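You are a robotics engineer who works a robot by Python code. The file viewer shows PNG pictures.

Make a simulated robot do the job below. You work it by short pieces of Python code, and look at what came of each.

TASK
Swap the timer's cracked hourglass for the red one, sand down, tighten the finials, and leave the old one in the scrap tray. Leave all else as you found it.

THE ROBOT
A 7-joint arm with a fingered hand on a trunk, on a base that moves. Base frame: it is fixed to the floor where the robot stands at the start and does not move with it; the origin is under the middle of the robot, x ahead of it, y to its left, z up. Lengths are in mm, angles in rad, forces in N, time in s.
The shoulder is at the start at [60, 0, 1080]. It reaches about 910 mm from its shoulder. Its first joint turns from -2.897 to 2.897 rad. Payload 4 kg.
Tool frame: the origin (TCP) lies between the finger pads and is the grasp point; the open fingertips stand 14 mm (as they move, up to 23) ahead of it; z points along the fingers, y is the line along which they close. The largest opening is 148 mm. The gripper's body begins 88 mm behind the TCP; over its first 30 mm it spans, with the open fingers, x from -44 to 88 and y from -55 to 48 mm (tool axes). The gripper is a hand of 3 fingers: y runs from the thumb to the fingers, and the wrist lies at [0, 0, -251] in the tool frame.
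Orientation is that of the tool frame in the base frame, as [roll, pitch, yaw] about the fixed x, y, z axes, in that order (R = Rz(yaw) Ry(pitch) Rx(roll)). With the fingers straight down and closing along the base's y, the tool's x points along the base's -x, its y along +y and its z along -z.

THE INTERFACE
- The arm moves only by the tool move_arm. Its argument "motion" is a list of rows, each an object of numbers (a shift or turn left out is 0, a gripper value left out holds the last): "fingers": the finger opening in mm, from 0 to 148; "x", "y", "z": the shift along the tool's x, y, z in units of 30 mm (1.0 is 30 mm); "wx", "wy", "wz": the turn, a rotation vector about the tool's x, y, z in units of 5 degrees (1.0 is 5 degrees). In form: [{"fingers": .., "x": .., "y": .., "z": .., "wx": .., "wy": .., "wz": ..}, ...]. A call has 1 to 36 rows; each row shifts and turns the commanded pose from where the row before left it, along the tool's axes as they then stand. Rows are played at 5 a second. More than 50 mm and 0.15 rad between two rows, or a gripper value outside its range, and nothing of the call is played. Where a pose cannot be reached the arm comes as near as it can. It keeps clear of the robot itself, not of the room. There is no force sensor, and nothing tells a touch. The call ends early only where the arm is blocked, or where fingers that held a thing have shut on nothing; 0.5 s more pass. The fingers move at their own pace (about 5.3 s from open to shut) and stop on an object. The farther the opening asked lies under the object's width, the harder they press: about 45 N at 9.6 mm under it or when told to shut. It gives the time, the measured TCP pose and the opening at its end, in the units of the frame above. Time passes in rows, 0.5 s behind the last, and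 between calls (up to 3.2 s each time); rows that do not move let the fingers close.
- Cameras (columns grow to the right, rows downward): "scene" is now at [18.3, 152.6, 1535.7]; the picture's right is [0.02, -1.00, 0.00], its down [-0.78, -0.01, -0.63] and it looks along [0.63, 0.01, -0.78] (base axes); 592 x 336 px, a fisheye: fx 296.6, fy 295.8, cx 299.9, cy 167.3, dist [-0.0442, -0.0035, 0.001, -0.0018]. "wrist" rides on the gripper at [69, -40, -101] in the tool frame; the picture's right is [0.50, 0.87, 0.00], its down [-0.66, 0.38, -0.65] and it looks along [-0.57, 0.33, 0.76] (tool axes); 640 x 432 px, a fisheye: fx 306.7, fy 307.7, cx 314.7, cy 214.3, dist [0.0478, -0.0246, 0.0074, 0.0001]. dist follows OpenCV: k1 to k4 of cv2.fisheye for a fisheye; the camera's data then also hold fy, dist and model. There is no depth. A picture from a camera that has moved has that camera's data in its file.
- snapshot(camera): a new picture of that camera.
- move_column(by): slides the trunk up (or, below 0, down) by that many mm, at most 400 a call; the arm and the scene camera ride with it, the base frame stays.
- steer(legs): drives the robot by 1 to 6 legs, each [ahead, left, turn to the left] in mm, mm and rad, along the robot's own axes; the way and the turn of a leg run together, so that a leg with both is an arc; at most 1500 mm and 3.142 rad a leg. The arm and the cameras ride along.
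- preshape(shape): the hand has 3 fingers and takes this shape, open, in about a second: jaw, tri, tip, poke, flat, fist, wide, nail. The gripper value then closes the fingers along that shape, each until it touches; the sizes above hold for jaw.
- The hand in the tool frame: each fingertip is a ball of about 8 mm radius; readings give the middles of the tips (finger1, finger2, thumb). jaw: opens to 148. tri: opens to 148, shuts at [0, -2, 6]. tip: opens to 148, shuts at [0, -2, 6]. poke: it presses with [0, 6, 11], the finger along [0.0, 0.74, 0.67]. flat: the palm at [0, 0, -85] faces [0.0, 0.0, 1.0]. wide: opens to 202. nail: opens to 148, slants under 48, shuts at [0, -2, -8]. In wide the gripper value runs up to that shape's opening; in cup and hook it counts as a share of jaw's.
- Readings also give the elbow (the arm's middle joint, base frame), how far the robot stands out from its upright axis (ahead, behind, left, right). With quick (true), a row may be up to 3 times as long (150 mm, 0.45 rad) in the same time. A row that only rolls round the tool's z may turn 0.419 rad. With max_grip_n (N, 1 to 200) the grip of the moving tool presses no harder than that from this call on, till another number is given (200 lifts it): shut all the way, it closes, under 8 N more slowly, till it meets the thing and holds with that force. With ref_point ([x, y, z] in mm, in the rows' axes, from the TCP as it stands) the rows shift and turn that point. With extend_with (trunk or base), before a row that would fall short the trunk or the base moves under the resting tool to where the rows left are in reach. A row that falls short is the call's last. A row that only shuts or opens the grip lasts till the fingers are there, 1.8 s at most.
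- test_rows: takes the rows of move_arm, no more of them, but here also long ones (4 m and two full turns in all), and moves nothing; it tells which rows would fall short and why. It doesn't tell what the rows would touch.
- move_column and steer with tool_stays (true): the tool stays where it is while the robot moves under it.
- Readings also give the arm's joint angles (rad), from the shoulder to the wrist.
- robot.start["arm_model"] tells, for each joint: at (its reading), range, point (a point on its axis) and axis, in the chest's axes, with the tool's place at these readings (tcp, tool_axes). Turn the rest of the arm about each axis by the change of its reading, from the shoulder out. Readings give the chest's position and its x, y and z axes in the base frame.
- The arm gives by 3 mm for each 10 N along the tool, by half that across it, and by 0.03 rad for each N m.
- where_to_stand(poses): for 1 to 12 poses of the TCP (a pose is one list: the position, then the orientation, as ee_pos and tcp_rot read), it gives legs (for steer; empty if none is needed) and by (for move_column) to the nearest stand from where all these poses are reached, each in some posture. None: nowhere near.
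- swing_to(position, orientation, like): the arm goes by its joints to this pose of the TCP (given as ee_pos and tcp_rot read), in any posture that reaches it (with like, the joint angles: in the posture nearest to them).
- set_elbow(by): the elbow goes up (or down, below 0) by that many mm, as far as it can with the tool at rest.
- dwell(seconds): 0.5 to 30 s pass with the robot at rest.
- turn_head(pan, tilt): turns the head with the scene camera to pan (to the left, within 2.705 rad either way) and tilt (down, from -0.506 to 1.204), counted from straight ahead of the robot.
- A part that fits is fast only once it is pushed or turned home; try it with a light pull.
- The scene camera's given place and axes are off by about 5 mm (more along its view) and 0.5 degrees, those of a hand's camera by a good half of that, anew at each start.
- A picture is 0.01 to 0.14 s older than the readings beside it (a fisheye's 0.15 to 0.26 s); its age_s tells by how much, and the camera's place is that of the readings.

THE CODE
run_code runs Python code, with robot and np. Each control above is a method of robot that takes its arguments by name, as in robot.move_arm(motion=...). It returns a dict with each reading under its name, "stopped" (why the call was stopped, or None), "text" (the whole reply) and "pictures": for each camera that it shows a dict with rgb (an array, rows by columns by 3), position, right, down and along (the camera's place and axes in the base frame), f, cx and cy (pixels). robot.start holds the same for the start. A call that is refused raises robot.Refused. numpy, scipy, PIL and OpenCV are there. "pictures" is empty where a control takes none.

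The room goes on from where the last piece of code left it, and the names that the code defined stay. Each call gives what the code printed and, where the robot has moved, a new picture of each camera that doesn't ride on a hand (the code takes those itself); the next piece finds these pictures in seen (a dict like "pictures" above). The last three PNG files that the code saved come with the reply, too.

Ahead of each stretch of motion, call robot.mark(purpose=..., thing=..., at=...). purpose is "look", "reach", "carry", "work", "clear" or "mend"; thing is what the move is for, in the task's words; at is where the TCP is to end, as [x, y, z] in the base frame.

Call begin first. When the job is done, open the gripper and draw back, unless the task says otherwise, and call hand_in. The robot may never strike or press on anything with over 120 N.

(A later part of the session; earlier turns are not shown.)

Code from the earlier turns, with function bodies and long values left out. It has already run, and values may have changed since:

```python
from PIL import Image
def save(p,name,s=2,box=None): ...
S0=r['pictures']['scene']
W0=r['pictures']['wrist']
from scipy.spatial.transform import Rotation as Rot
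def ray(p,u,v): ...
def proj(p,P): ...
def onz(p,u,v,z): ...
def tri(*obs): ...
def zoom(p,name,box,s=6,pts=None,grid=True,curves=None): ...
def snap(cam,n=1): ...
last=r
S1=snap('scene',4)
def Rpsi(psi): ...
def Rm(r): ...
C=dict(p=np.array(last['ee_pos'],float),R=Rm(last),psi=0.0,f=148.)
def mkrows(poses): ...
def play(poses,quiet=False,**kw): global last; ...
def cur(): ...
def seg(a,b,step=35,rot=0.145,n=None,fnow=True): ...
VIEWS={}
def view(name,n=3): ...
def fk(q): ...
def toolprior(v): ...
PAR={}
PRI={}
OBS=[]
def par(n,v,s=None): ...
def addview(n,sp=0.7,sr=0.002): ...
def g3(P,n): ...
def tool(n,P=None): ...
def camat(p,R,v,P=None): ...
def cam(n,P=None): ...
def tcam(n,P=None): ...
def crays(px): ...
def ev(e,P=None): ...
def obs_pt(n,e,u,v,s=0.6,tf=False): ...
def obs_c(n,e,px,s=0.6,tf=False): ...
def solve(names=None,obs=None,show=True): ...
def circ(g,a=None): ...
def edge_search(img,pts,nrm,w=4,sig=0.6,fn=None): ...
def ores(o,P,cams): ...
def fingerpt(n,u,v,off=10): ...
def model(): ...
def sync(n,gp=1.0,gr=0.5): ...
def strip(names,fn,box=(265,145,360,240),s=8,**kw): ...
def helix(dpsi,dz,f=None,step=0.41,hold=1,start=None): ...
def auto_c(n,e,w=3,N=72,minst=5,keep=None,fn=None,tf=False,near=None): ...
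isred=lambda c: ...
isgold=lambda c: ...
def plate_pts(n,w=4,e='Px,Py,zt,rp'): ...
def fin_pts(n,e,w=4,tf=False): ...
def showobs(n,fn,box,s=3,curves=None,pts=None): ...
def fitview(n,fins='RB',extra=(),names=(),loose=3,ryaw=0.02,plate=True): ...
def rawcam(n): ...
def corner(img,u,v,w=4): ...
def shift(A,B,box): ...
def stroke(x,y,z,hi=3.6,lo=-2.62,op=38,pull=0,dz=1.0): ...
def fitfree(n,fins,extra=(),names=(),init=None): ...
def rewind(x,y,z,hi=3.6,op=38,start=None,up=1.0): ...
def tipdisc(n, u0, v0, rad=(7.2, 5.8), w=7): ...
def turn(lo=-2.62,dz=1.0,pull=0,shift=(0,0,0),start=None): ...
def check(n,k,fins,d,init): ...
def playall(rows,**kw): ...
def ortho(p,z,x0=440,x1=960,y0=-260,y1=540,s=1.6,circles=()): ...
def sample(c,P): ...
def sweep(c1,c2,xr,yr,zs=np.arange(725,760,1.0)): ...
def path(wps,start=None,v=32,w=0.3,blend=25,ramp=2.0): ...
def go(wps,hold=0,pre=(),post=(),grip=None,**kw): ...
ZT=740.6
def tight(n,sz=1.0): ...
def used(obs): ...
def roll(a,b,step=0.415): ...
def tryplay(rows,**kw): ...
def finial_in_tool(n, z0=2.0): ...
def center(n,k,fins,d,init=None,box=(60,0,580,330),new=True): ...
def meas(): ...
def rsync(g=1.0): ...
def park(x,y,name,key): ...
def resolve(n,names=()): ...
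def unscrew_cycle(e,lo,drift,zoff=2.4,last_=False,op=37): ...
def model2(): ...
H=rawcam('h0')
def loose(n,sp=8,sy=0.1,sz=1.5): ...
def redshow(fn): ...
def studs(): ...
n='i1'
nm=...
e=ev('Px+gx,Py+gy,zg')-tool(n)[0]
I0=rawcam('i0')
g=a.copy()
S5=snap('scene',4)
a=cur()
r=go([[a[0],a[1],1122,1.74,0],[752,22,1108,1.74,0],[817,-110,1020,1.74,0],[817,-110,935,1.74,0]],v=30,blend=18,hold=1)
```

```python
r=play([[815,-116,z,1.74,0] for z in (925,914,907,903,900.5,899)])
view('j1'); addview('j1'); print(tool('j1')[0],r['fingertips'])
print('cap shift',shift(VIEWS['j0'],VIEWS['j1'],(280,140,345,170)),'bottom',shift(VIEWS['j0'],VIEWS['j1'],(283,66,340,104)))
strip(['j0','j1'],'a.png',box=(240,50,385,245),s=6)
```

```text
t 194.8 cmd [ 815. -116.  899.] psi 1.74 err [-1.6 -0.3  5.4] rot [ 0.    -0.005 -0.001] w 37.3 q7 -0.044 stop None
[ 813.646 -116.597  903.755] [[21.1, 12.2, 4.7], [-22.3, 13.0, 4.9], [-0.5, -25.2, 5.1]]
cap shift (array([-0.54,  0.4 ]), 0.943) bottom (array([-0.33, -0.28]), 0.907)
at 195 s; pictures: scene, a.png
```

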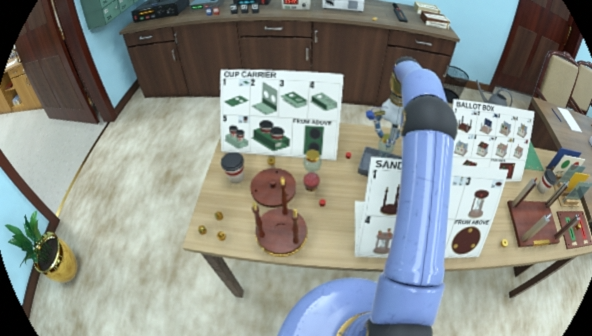

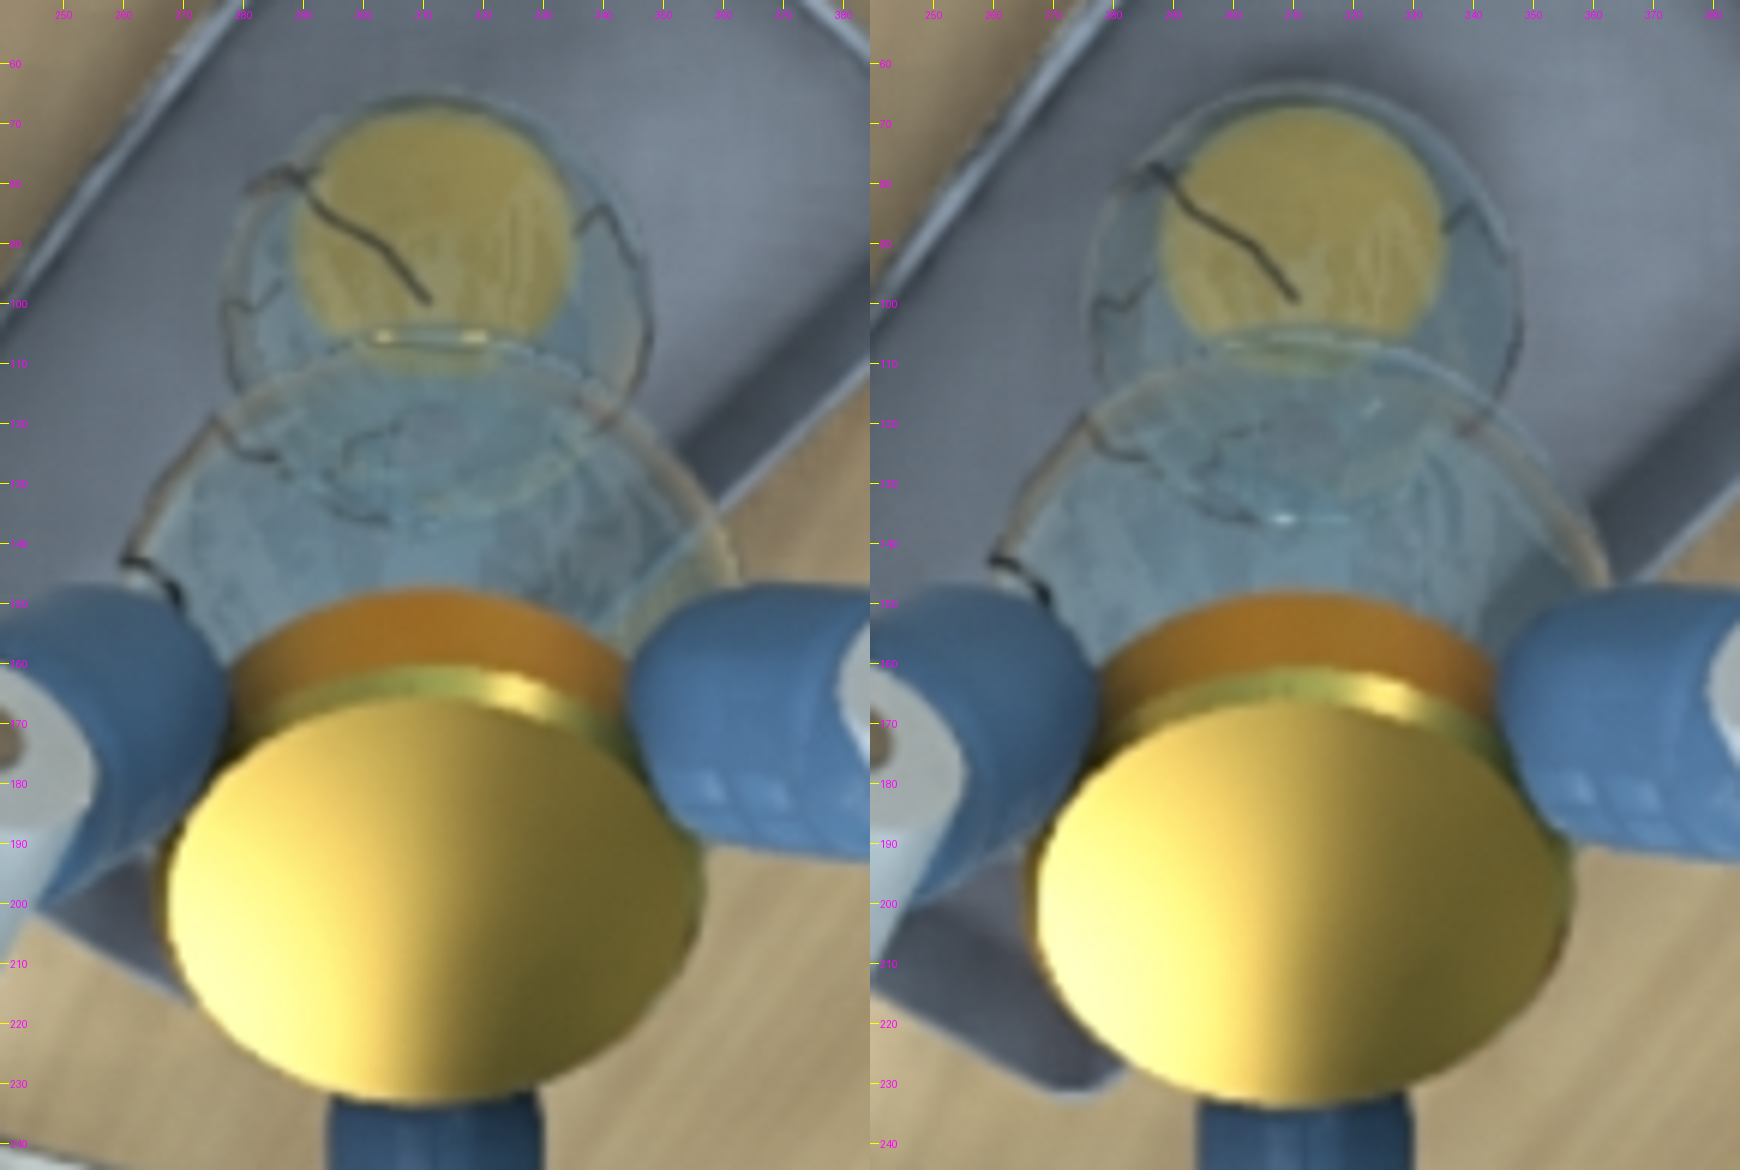

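```python
robot.mark(purpose='clear',thing='cracked hourglass',at=[815,-116,950])
r=play([[815,-116,901.3,1.74,0],[815,-116,901.3,1.74,54]])
view('j2'); addview('j2'); print(tool('j2')[0],r['fingertips'])
strip(['j1','j2'],'b.png',box=(240,50,385,245),s=4)
tipr=np.hypot(*np.array(r['fingertips'])[:,:2].T)
if tipr.min()>31:
    robot.mark(purpose='reach',thing='red hourglass',at=[739,121,900])
    r=go([[815,-116,962,1.74,54],[790,0,962,1.74,54],[740,121,962,1.74,54],[740,121,930,1.74,54]],v=30,blend=22,hold=2)
    view('k0'); addview('k0'); print(tool('k0')[0])
    zoom(cam('k0'),'a.png',(140,0,500,330),4,curves=[circ(ev('Gx,Gy,Gz,rg'))])
```

```text
t 196.1 cmd [ 815.  -116.   901.3] psi 1.74 err [-1.5  1.1  1.6] rot [ 0.001  0.    -0.002] w 53.7 q7 -0.042 stop None
[ 813.552 -115.353  902.774] [[30.0, 16.5, 6.2], [-30.4, 16.9, 6.2], [0.1, -34.8, 5.5]]
t 199.1 cmd [740. 121. 930.] psi 1.74 err [-1.1 -1.8  1.8] rot [ 0.     0.001 -0.005] w 53.8 q7 0.38 stop None
[739.315 119.399 932.277]
at 199 s; pictures: scene, b.png, a.png
```

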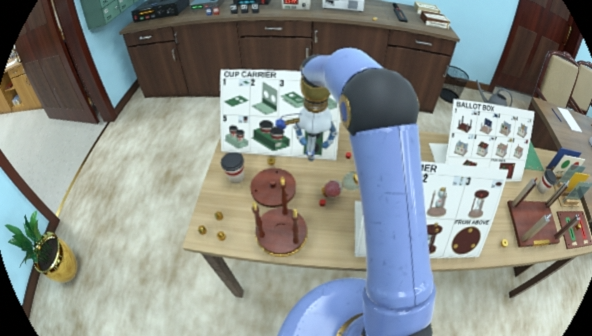

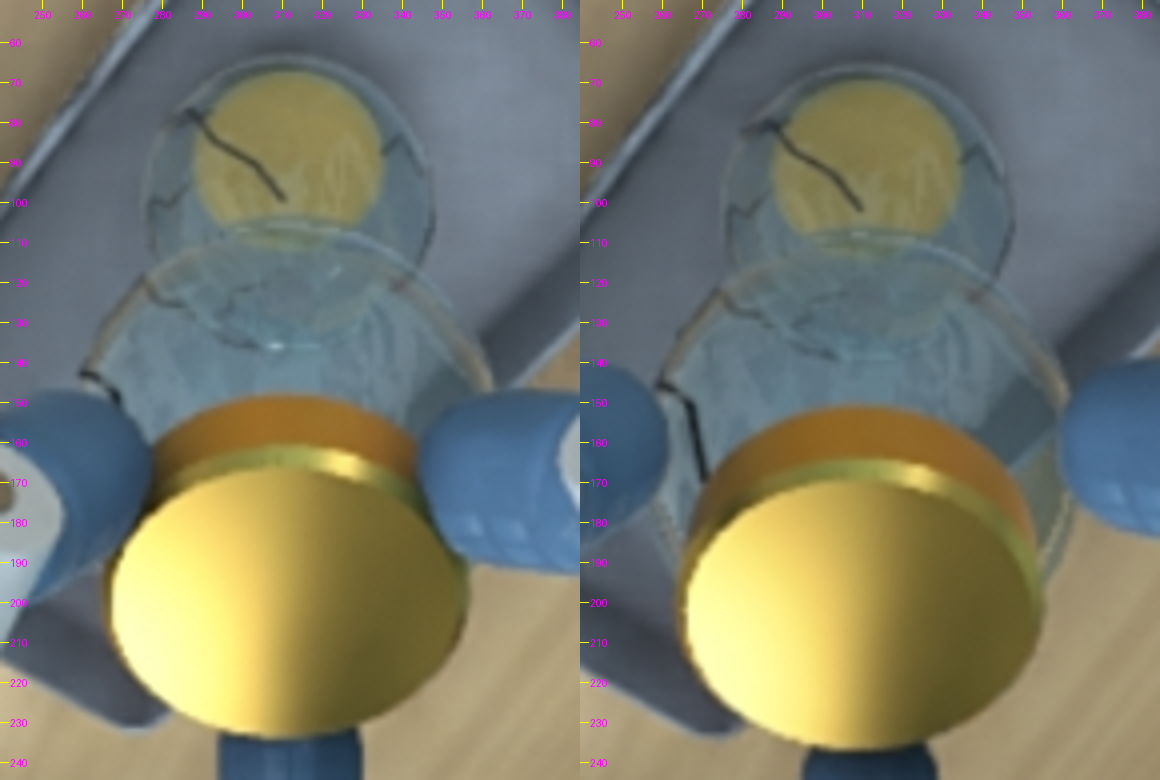

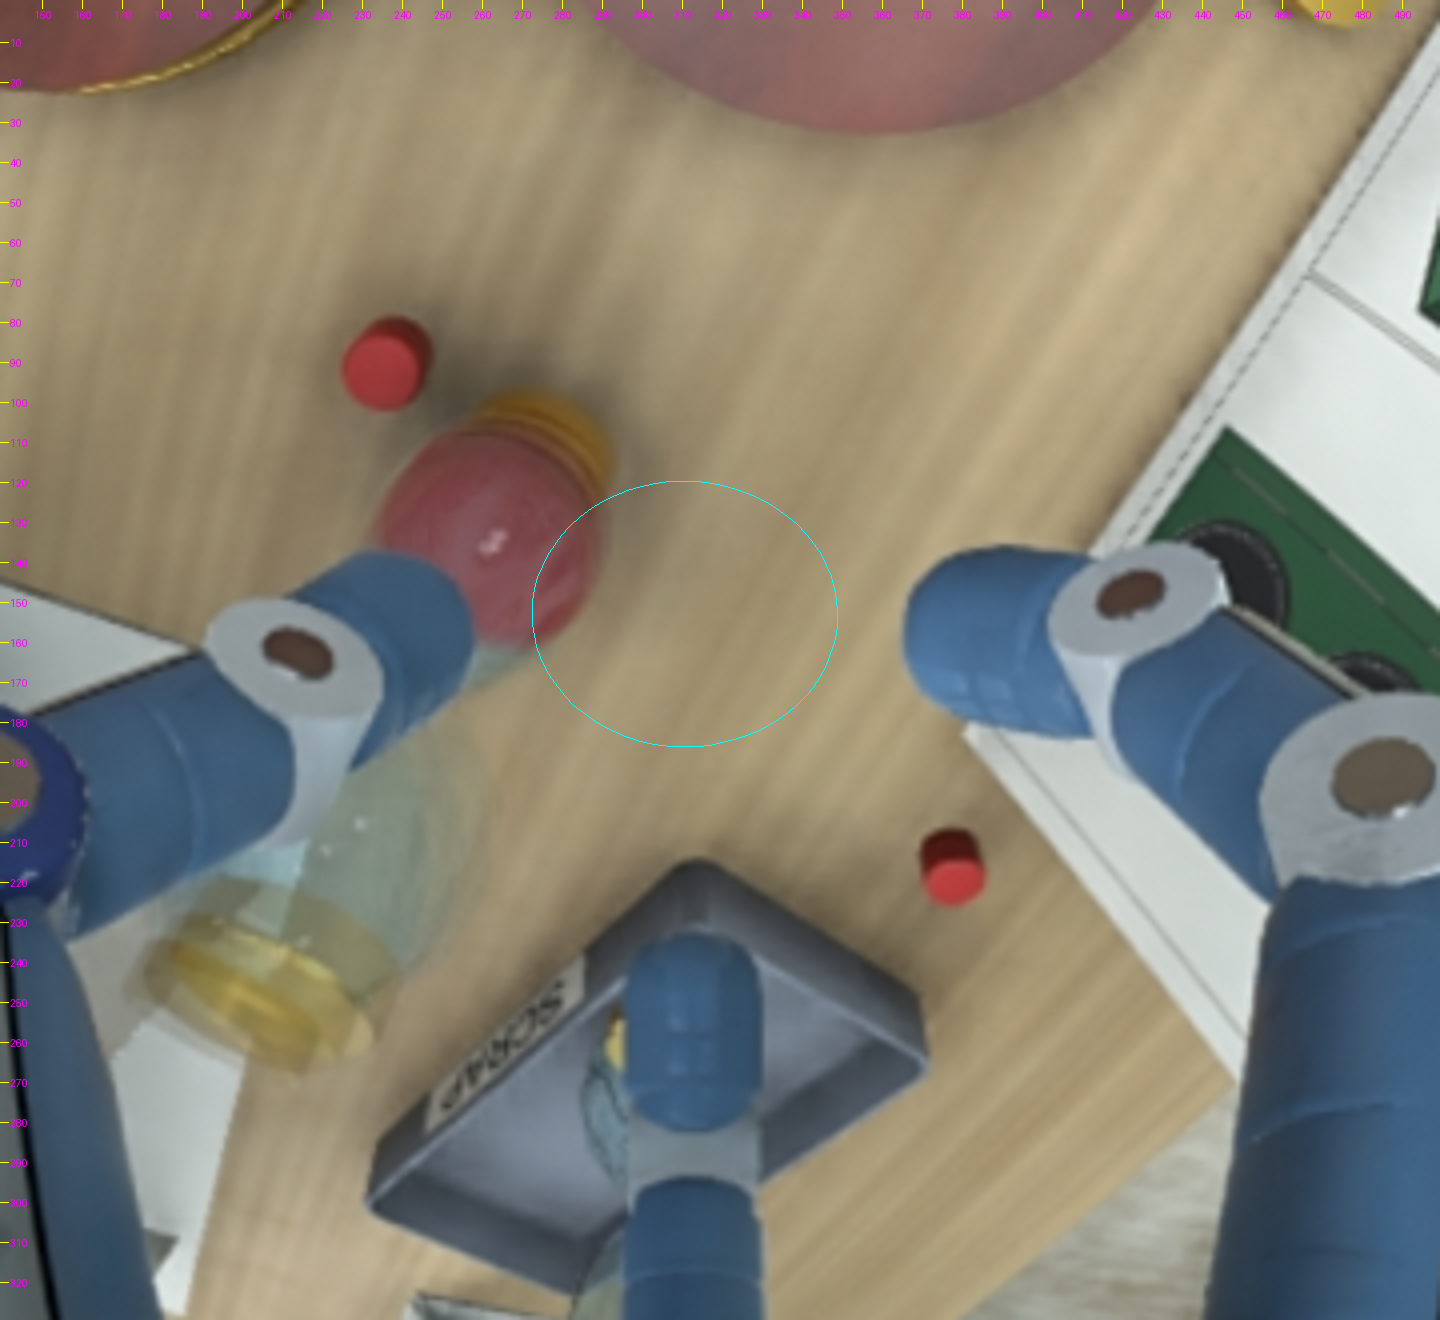

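```python
print(last['text'])
ps=[robot.snapshot(camera='wrist')['pictures']['wrist'] for i in range(4)]; print([p['age_s'] for p in ps],[p['position'] for p in ps])
ims=[zoom(p,'tmp.jpg',(140,50,400,340),3) for p in (ps[0],ps[3])]
M=Image.new('RGB',(ims[0].width*2,ims[0].height)); [M.paste(m,(m.width*i,0)) for i,m in enumerate(ims)]; M.save('a.png')
S6=snap('scene',1); zoom(S6,'b.png',(250,80,410,230),7); save(ps[3],'c.png',2)
```

```text
clock: 199.1
ee_pos: [738.9, 119.2, 931.8]
tcp_rot: [-3.141, 0.0, 1.397]
width: 53.8
shape: jaw
fingertips: [[30.0, 16.5, 6.2], [-30.4, 16.9, 6.2], [0.1, -34.8, 5.5]]
joint angles: [-0.236, 0.689, -0.026, 1.414, 0.021, 1.037, 0.38]
elbow: [446.3, 57.6, 1313.3]
joints allow a turn about the tool's z of: [3.142, -4.014]
trunk travel left (down, up): [-515.0, 75.0]
robot x, y, heading: [154.2, 2.2, 0.001]
stands out: [641.0, 289.0, 330.0, 262.0]
chest position: [151.7, -0.1, 1078.9]
chest axes: [[1.0, 0.0032, -0.0002], [-0.0032, 1.0, -0.0001], [0.0002, 0.0001, 1.0]]
head pan, tilt: [0.019, 0.888]
[0.22, 0.22, 0.22, 0.22] [array([ 711.6,  193.8, 1033.2]), array([ 711.6,  193.8, 1033.2]), array([ 711.6,  193.8, 1033.2]), array([ 711.6,  193.8, 1033.2])]
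at 199 s; pictures: a.png, b.png, c.png
```

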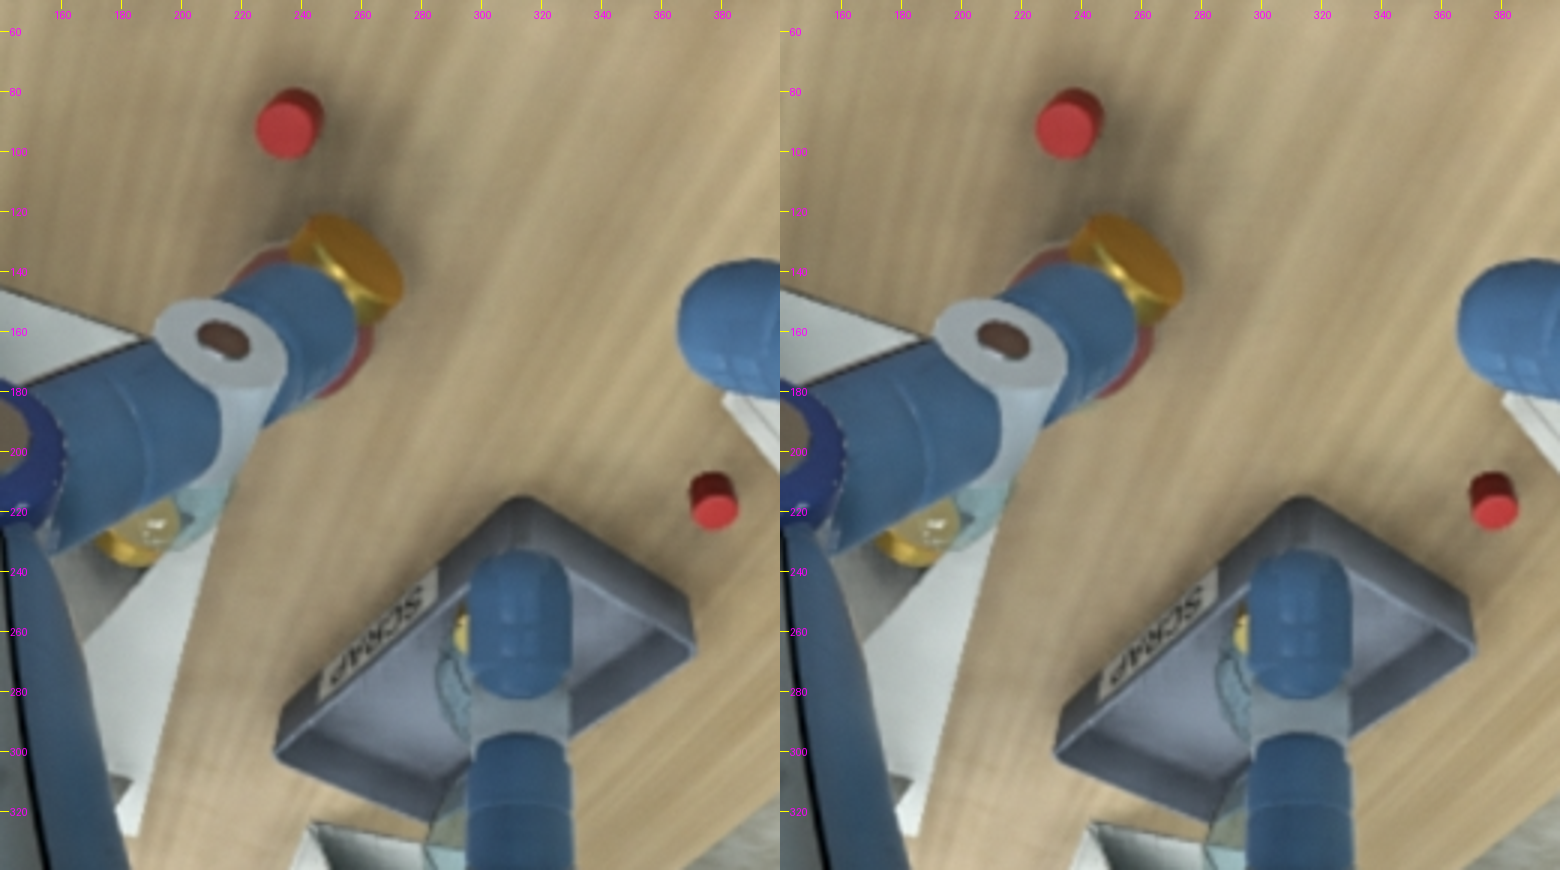

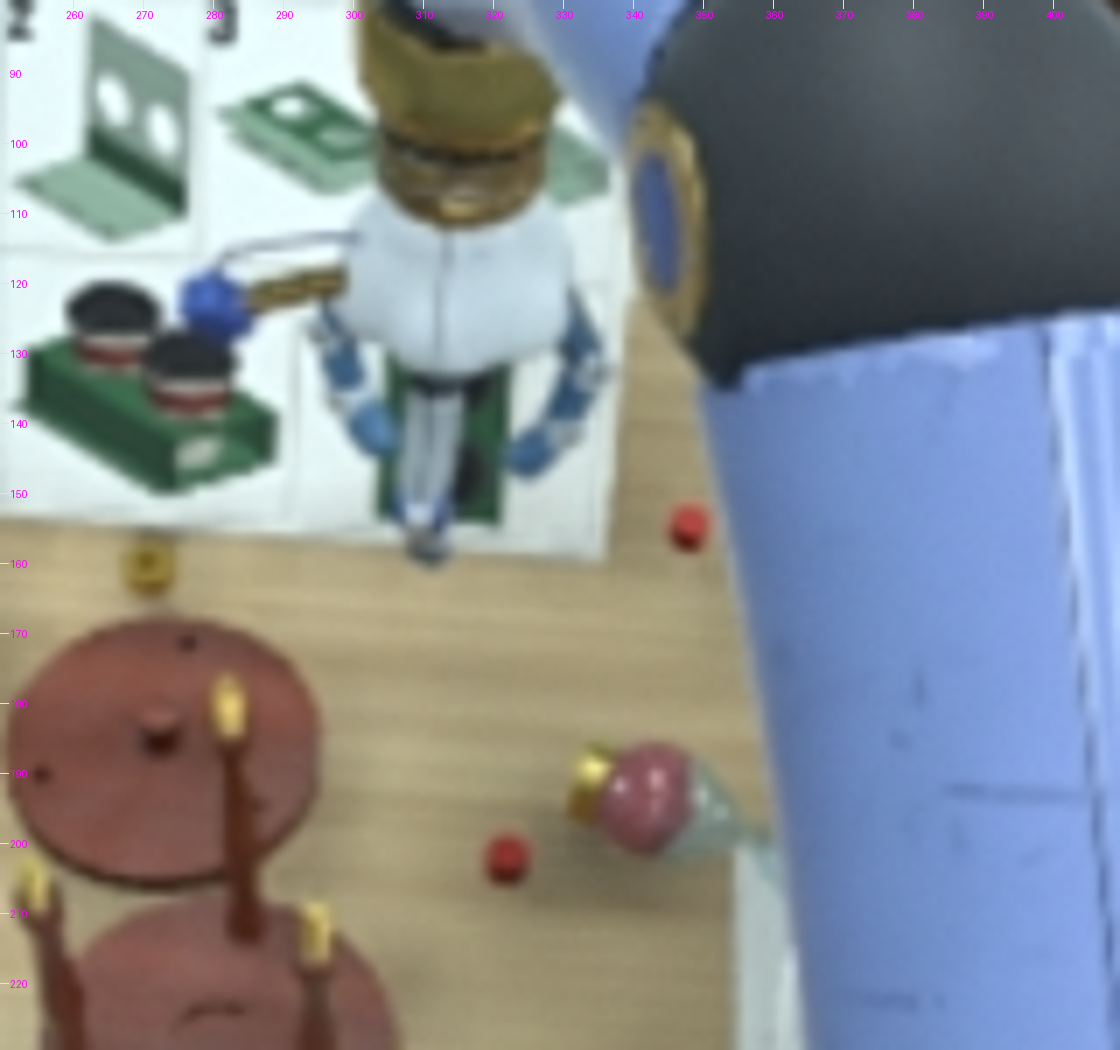

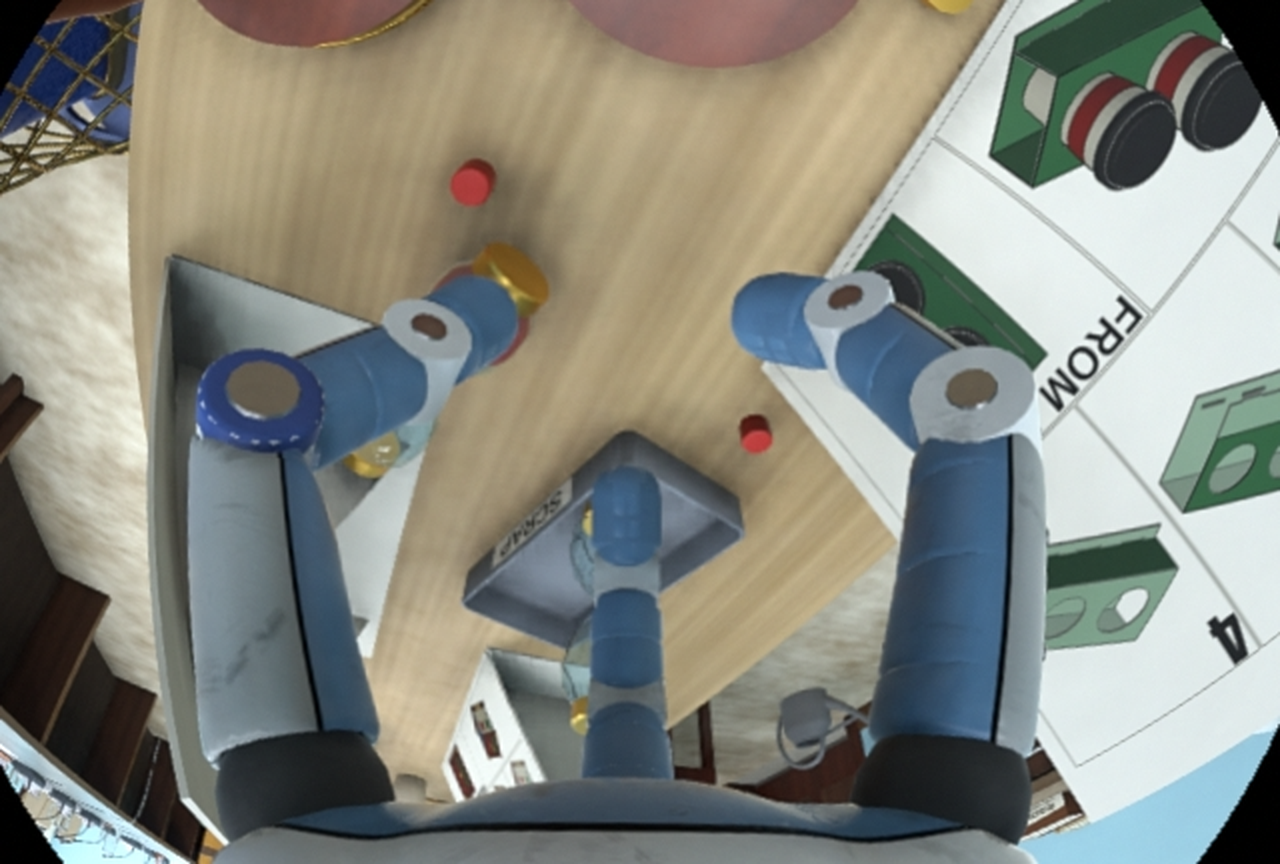

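```python
robot.mark(purpose='mend',thing='red hourglass',at=[739,119,932])
r=robot.dwell(seconds=1.0); last=r; print(r['clock'],r['ee_pos'])
view('k1',1); addview('k1'); save(VIEWS['k1'],'a.png',2)
S6=snap('scene',1); zoom(S6,'b.png',(250,130,410,280),7)
```

```text
200.4 [738.7, 119.0, 932.3]
at 200 s; pictures: scene, a.png, b.png
```

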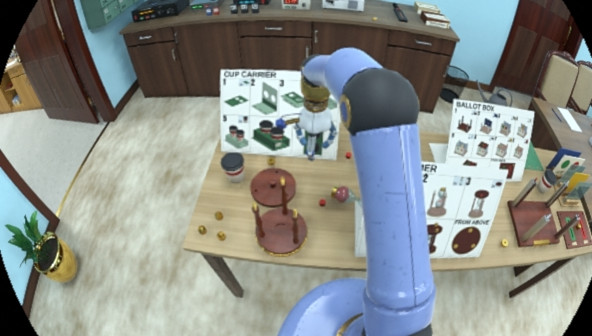

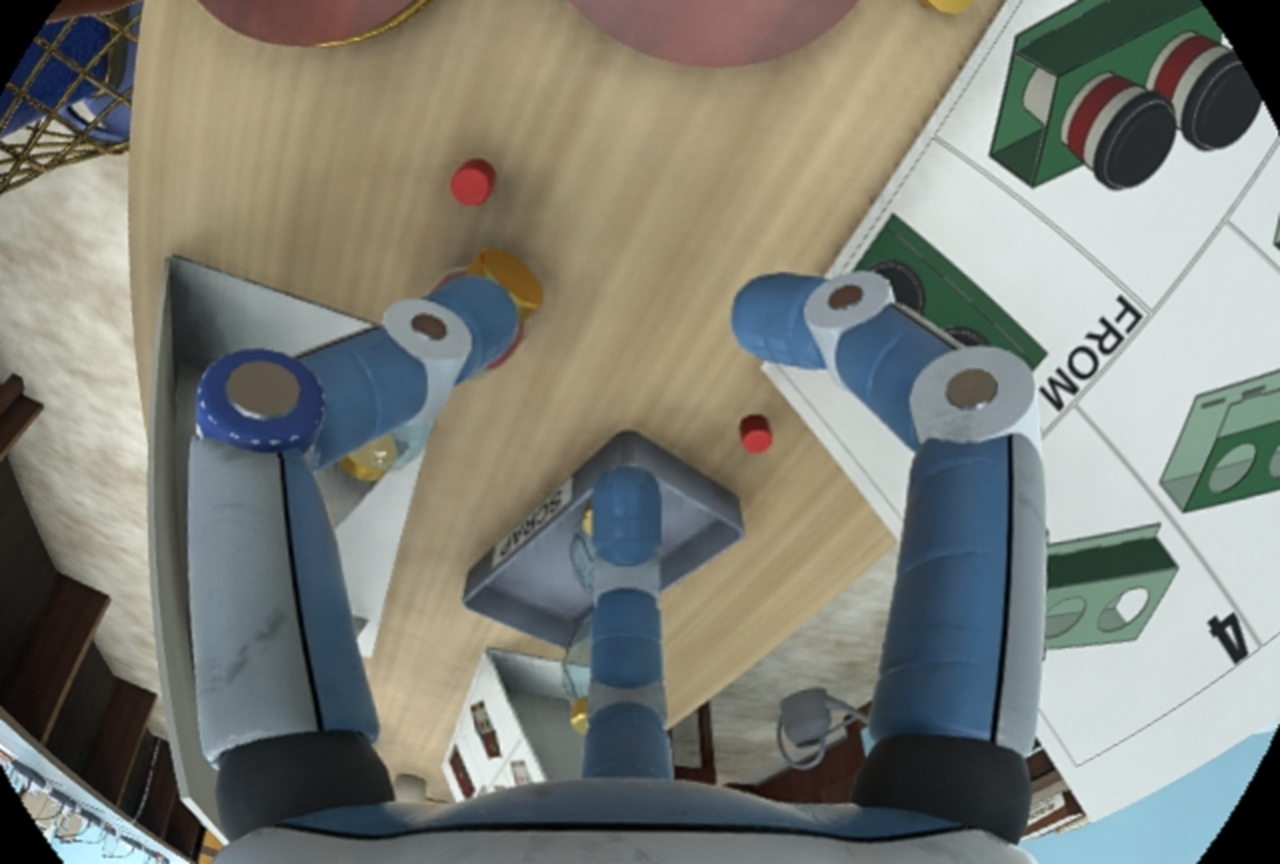

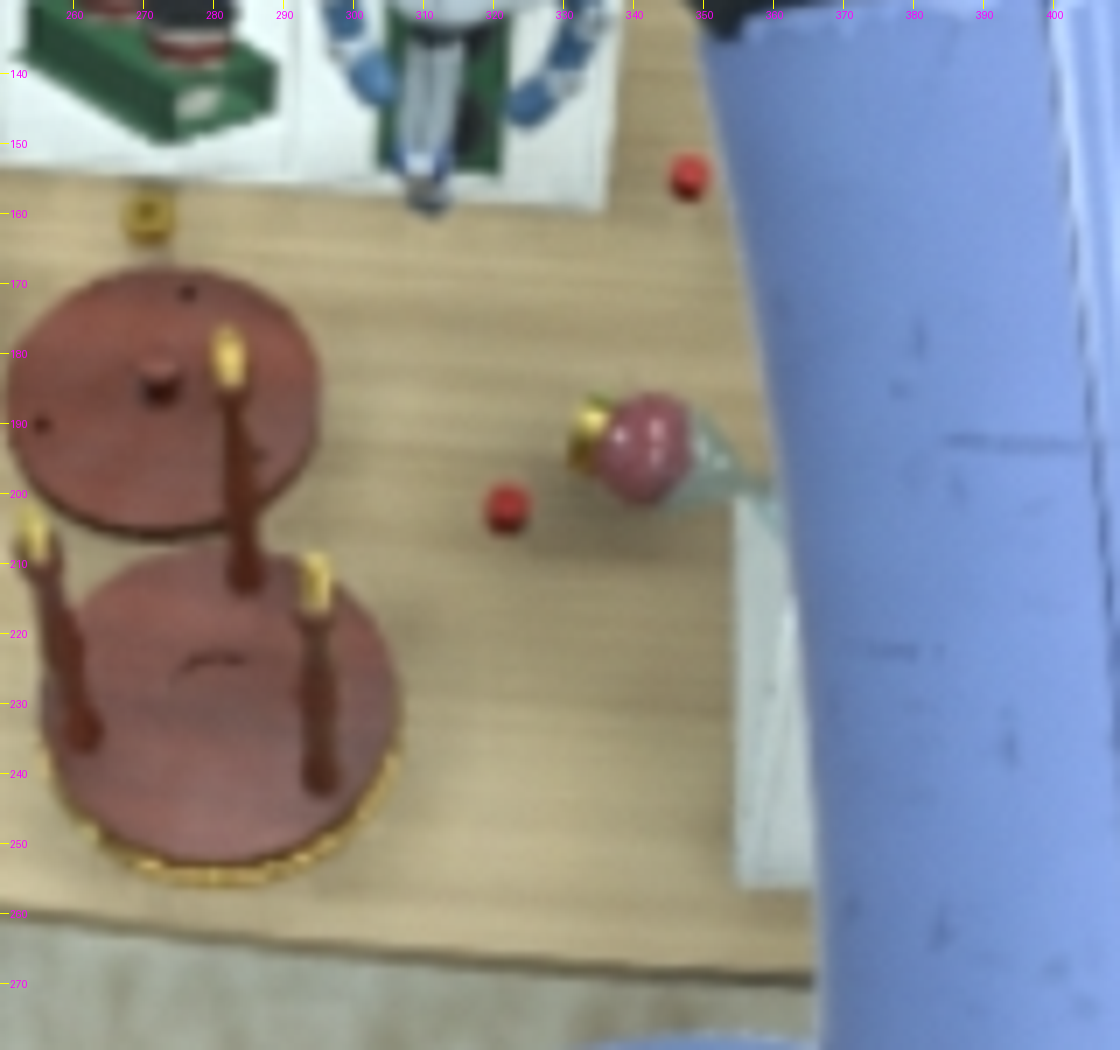

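```python
K1=rawcam('k1')
print('card top-left',tri((cam('a1'),247,369.5),(H,52,342),(S1,370,156),(W0,22,303.5)))
print('card foot',onz(K1,86,128,ZT+2),'base rear corner',onz(I0,334,239.5,ZT+2),'gusset',onz(rawcam('j0'),167,29.5,ZT+2),onz(cam('a3'),589,61,ZT+2))
print('bead1',tri((K1,235,92),(I0,357.7,190.5),(rawcam('h3'),51,114)),'bead2',tri((K1,378,220),(rawcam('j0'),413.5,9.5),(H,217,275.7)))
print('cup card corner',onz(K1,381,183,ZT+2),'cup card top',tri((S0,338,52.5),(S1,344,74),(cam('a1'),0,0)) if 0 else tri((S0,228.5,49.5),(S1,220,69),(cam('a1'),606,336.5)))
print('sand cap',onz(K1,255,140,ZT+28),onz(S6,331.5,191,ZT+28),'sand bulb',onz(S6,341.5,193.7,ZT+28),'empty cap',onz(K1,183,228,ZT+30),'bead scene',onz(S6,322,201.5,ZT+19))
view('k1'); addview('k1')
zoom(K1,'a.png',(140,70,330,260),6)
ortho(K1,ZT+28,x0=560,x1=900,y0=-160,y1=200,s=3.2).save('b.png')
S6=snap('scene',4); ortho(S6,ZT+28,x0=600,x1=780,y0=-80,y1=120,s=5).save('c.png')
```

```text
card top-left (array([ 638.818,   -9.492, 1005.997]), [1.0, 1.2, 2.4, 2.7])
card foot [496.995  -6.565 742.6  ] base rear corner [680.303 -15.27  742.6  ] gusset [ 665.94  -103.563  742.6  ] [ 661.26  -101.467  742.6  ]
bead1 (array([673.85 ,  83.092, 749.173]), [0.8, 1.4, 2.1]) bead2 (array([874.223, -14.36 , 751.905]), [0.8, 0.0, 0.8])
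cup card corner [856.111  30.683 742.6  ] cup card top (array([ 975.927,  425.06 , 1037.695]), [6.6, 6.9, 12.0])
sand cap [705.364  49.191 768.6  ] [698.044  64.853 768.6  ] sand bulb [688.134  33.63  768.6  ] empty cap [644.811 -95.354 770.6  ] bead scene [664.069  95.01  759.6  ]
at 200 s; pictures: a.png, b.png, c.png
```

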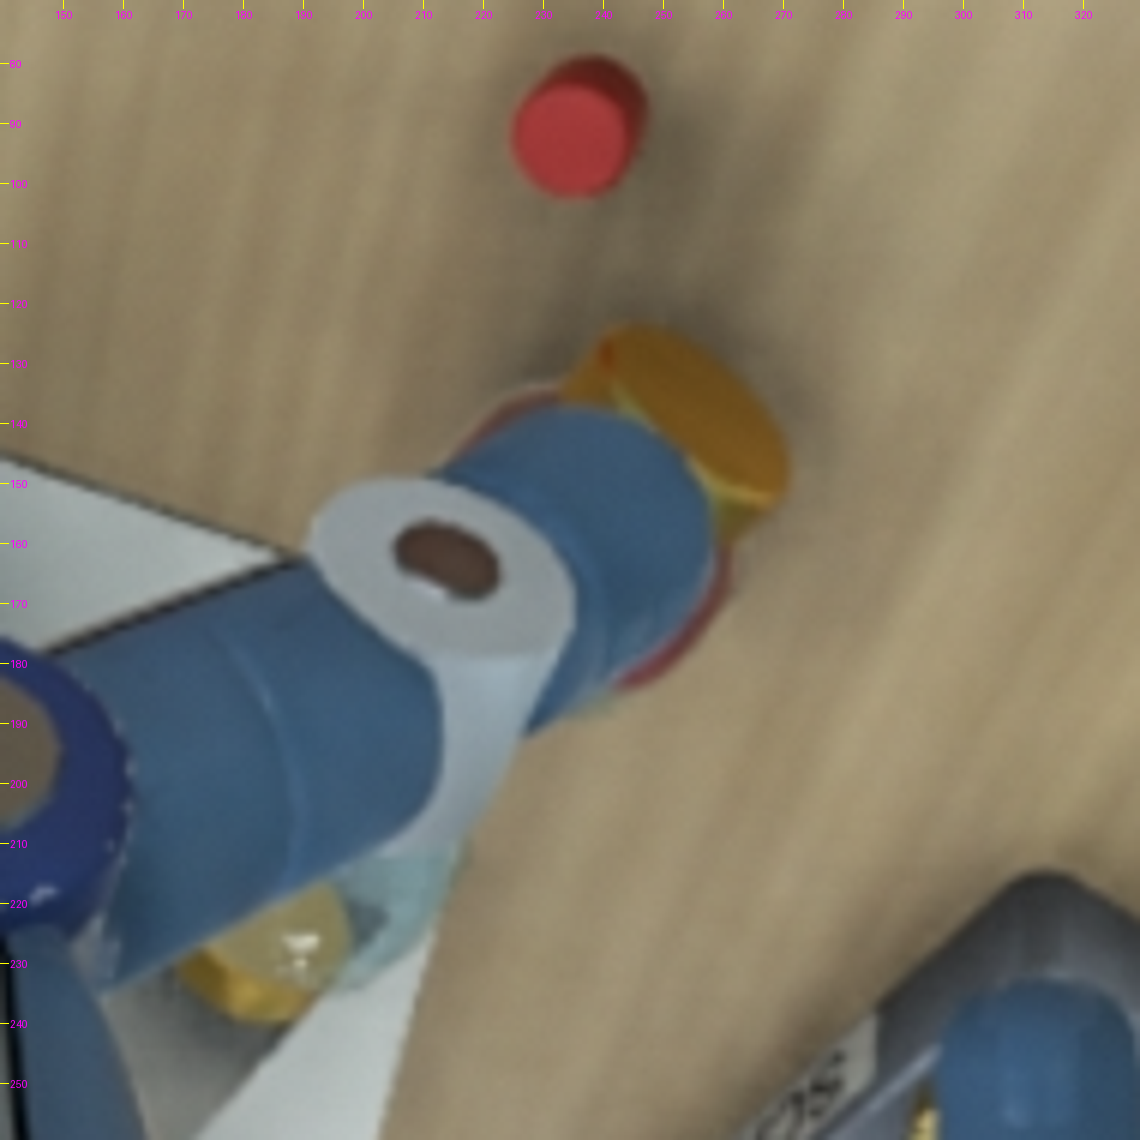

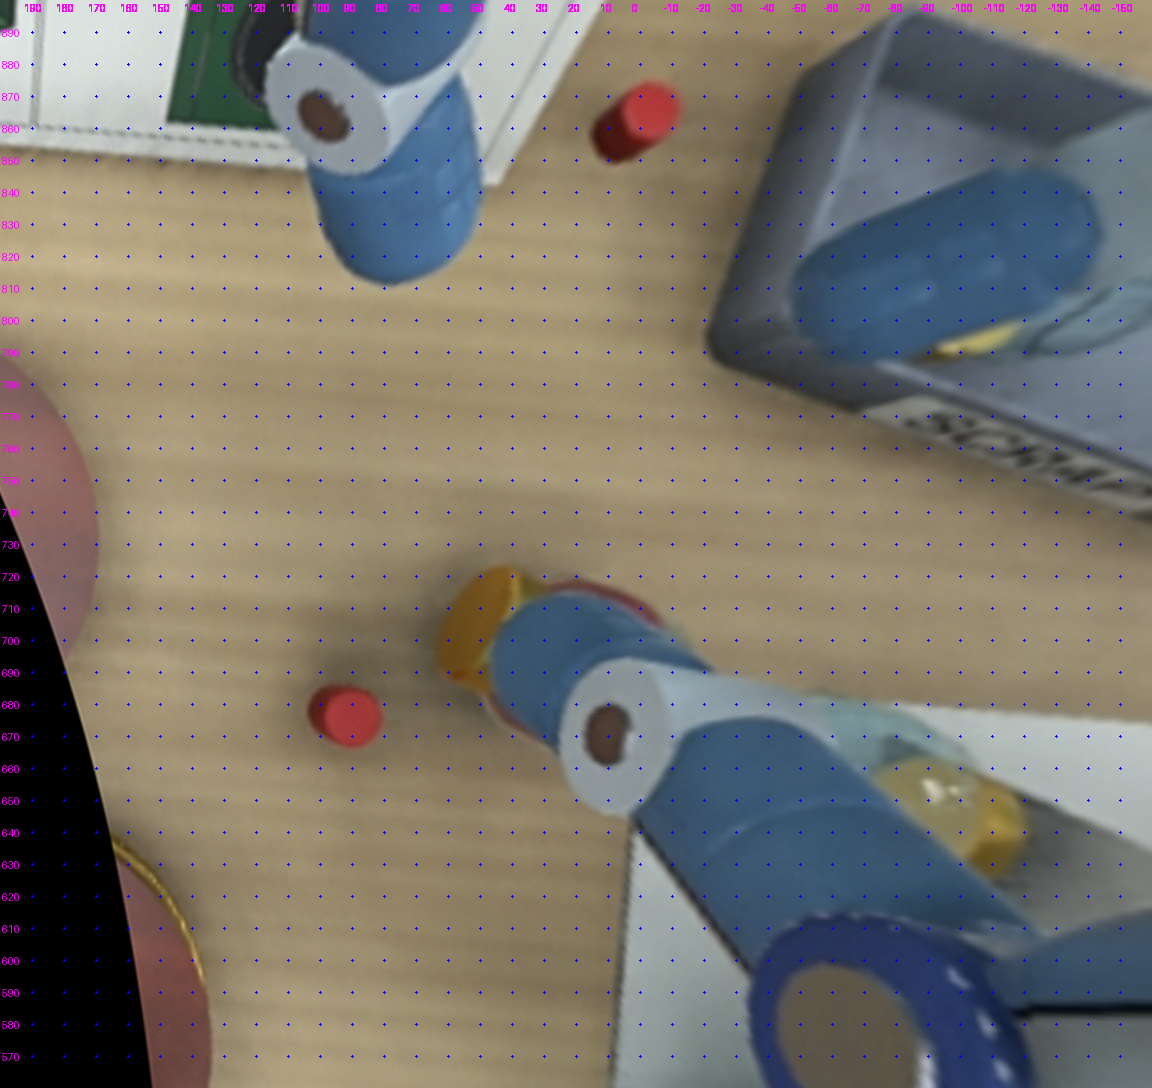

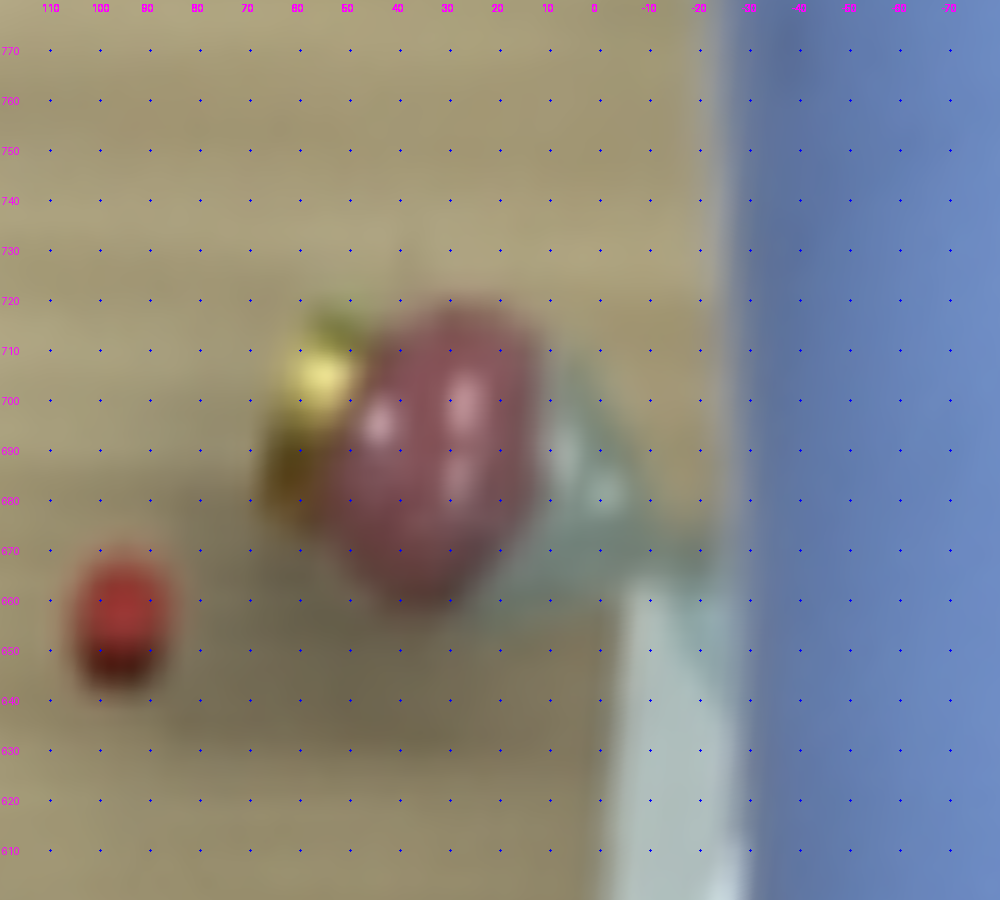

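```python
from scipy.spatial.transform import Slerp
def mkrowsR(poses):
    p=C['p'].copy();R=C['R'].copy();rows=[]
    for pn,Rn,f in poses:
        pn=np.array(pn,float); d=R.T@(pn-p)/30; w=Rot.from_matrix(R.T@Rn).as_rotvec()/np.radians(5); row={'fingers':float(f)}
        for k,v in zip(['x','y','z','wx','wy','wz'],list(d)+list(w)):
            if abs(v)>1e-7: row[k]=float(v)
        rows.append(row);p=pn;R=Rn
    return rows
def report(r):
    e=np.array(r['ee_pos'])-C['p']; er=Rot.from_matrix(Rm(r)@C['R'].T).as_rotvec()
    print('t',r['clock'],'cmd',C['p'],'err',e,'rot',er,'w',r['width'],'q',r['joint angles'],'elbow',r['elbow'],'stop',r['stopped'])
def playR(poses,**kw):
    global last
    r=robot.move_arm(motion=mkrowsR(poses),**kw); last=r; p,R,f=poses[-1]; C.update(p=np.array(p,float),R=R.copy(),f=float(f)); report(r); return r
def lineR(p1,R1,f,v=25,w=0.12,start=None,ramp=2.0):
    p0,R0_=(C['p'],C['R']) if start is None else (np.array(start[0],float),start[1]); p1=np.array(p1,float)
    S=max(np.linalg.norm(p1-p0)/v,Rot.from_matrix(R0_.T@R1).magnitude()/w); n=1
    while True:
        k=np.arange(n); sp=np.minimum(1,np.minimum(k+.6,n-k-.6)/ramp)
        if sp.sum()>=S: break
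        n+=1
    s=np.minimum(1,np.cumsum(sp)/sp.sum()); sl=Slerp([0,1],Rot.from_matrix([R0_,R1]))
    return [(p0+(p1-p0)*t,sl(t).as_matrix(),f) for t in s]
def az(a): return np.array([np.cos(np.radians(a)),np.sin(np.radians(a)),0])
def lean(a,deg): return Rot.from_rotvec(np.cross([0,0,1.],az(a))*np.radians(deg)).as_matrix()
def segdist(a,b,P):
    a=np.array(a,float);b=np.array(b,float);t=np.clip((P-a)@(b-a)/((b-a)@(b-a)),0,1);return np.linalg.norm(a+t*(b-a)-P)
CORNER=np.array([639,-9.5,1006.])
RG1=lean(66.5,14)@Rpsi(1.457); PG1=np.array([693,20,769.])
robot.mark(purpose='mend',thing='red hourglass',at=[693,20,770])
rows=lineR(PG1-RG1[:,2]*62,RG1,88,v=20); r=playR(rows+[rows[-1]])
view('m0'); addview('m0'); save(VIEWS['m0'],'a.png',2); zoom(rawcam('m0'),'b.png',(180,40,400,270),5)
print('forearm to card corner',segdist(r['elbow'],C['p']-251*C['R'][:,2],CORNER))
```

```text
t 202.8 cmd [698.981  33.755 829.158] err [-1.281 -1.555  2.642] rot [-0.004 -0.005  0.001] w 87.3 q [-0.209, 0.81, -0.059, 1.581, -0.213, 0.894, 0.199] elbow [472.9, 50.9, 1287.4] stop None
forearm to card corner 142.5287843599683
at 203 s; pictures: scene, a.png, b.png
```

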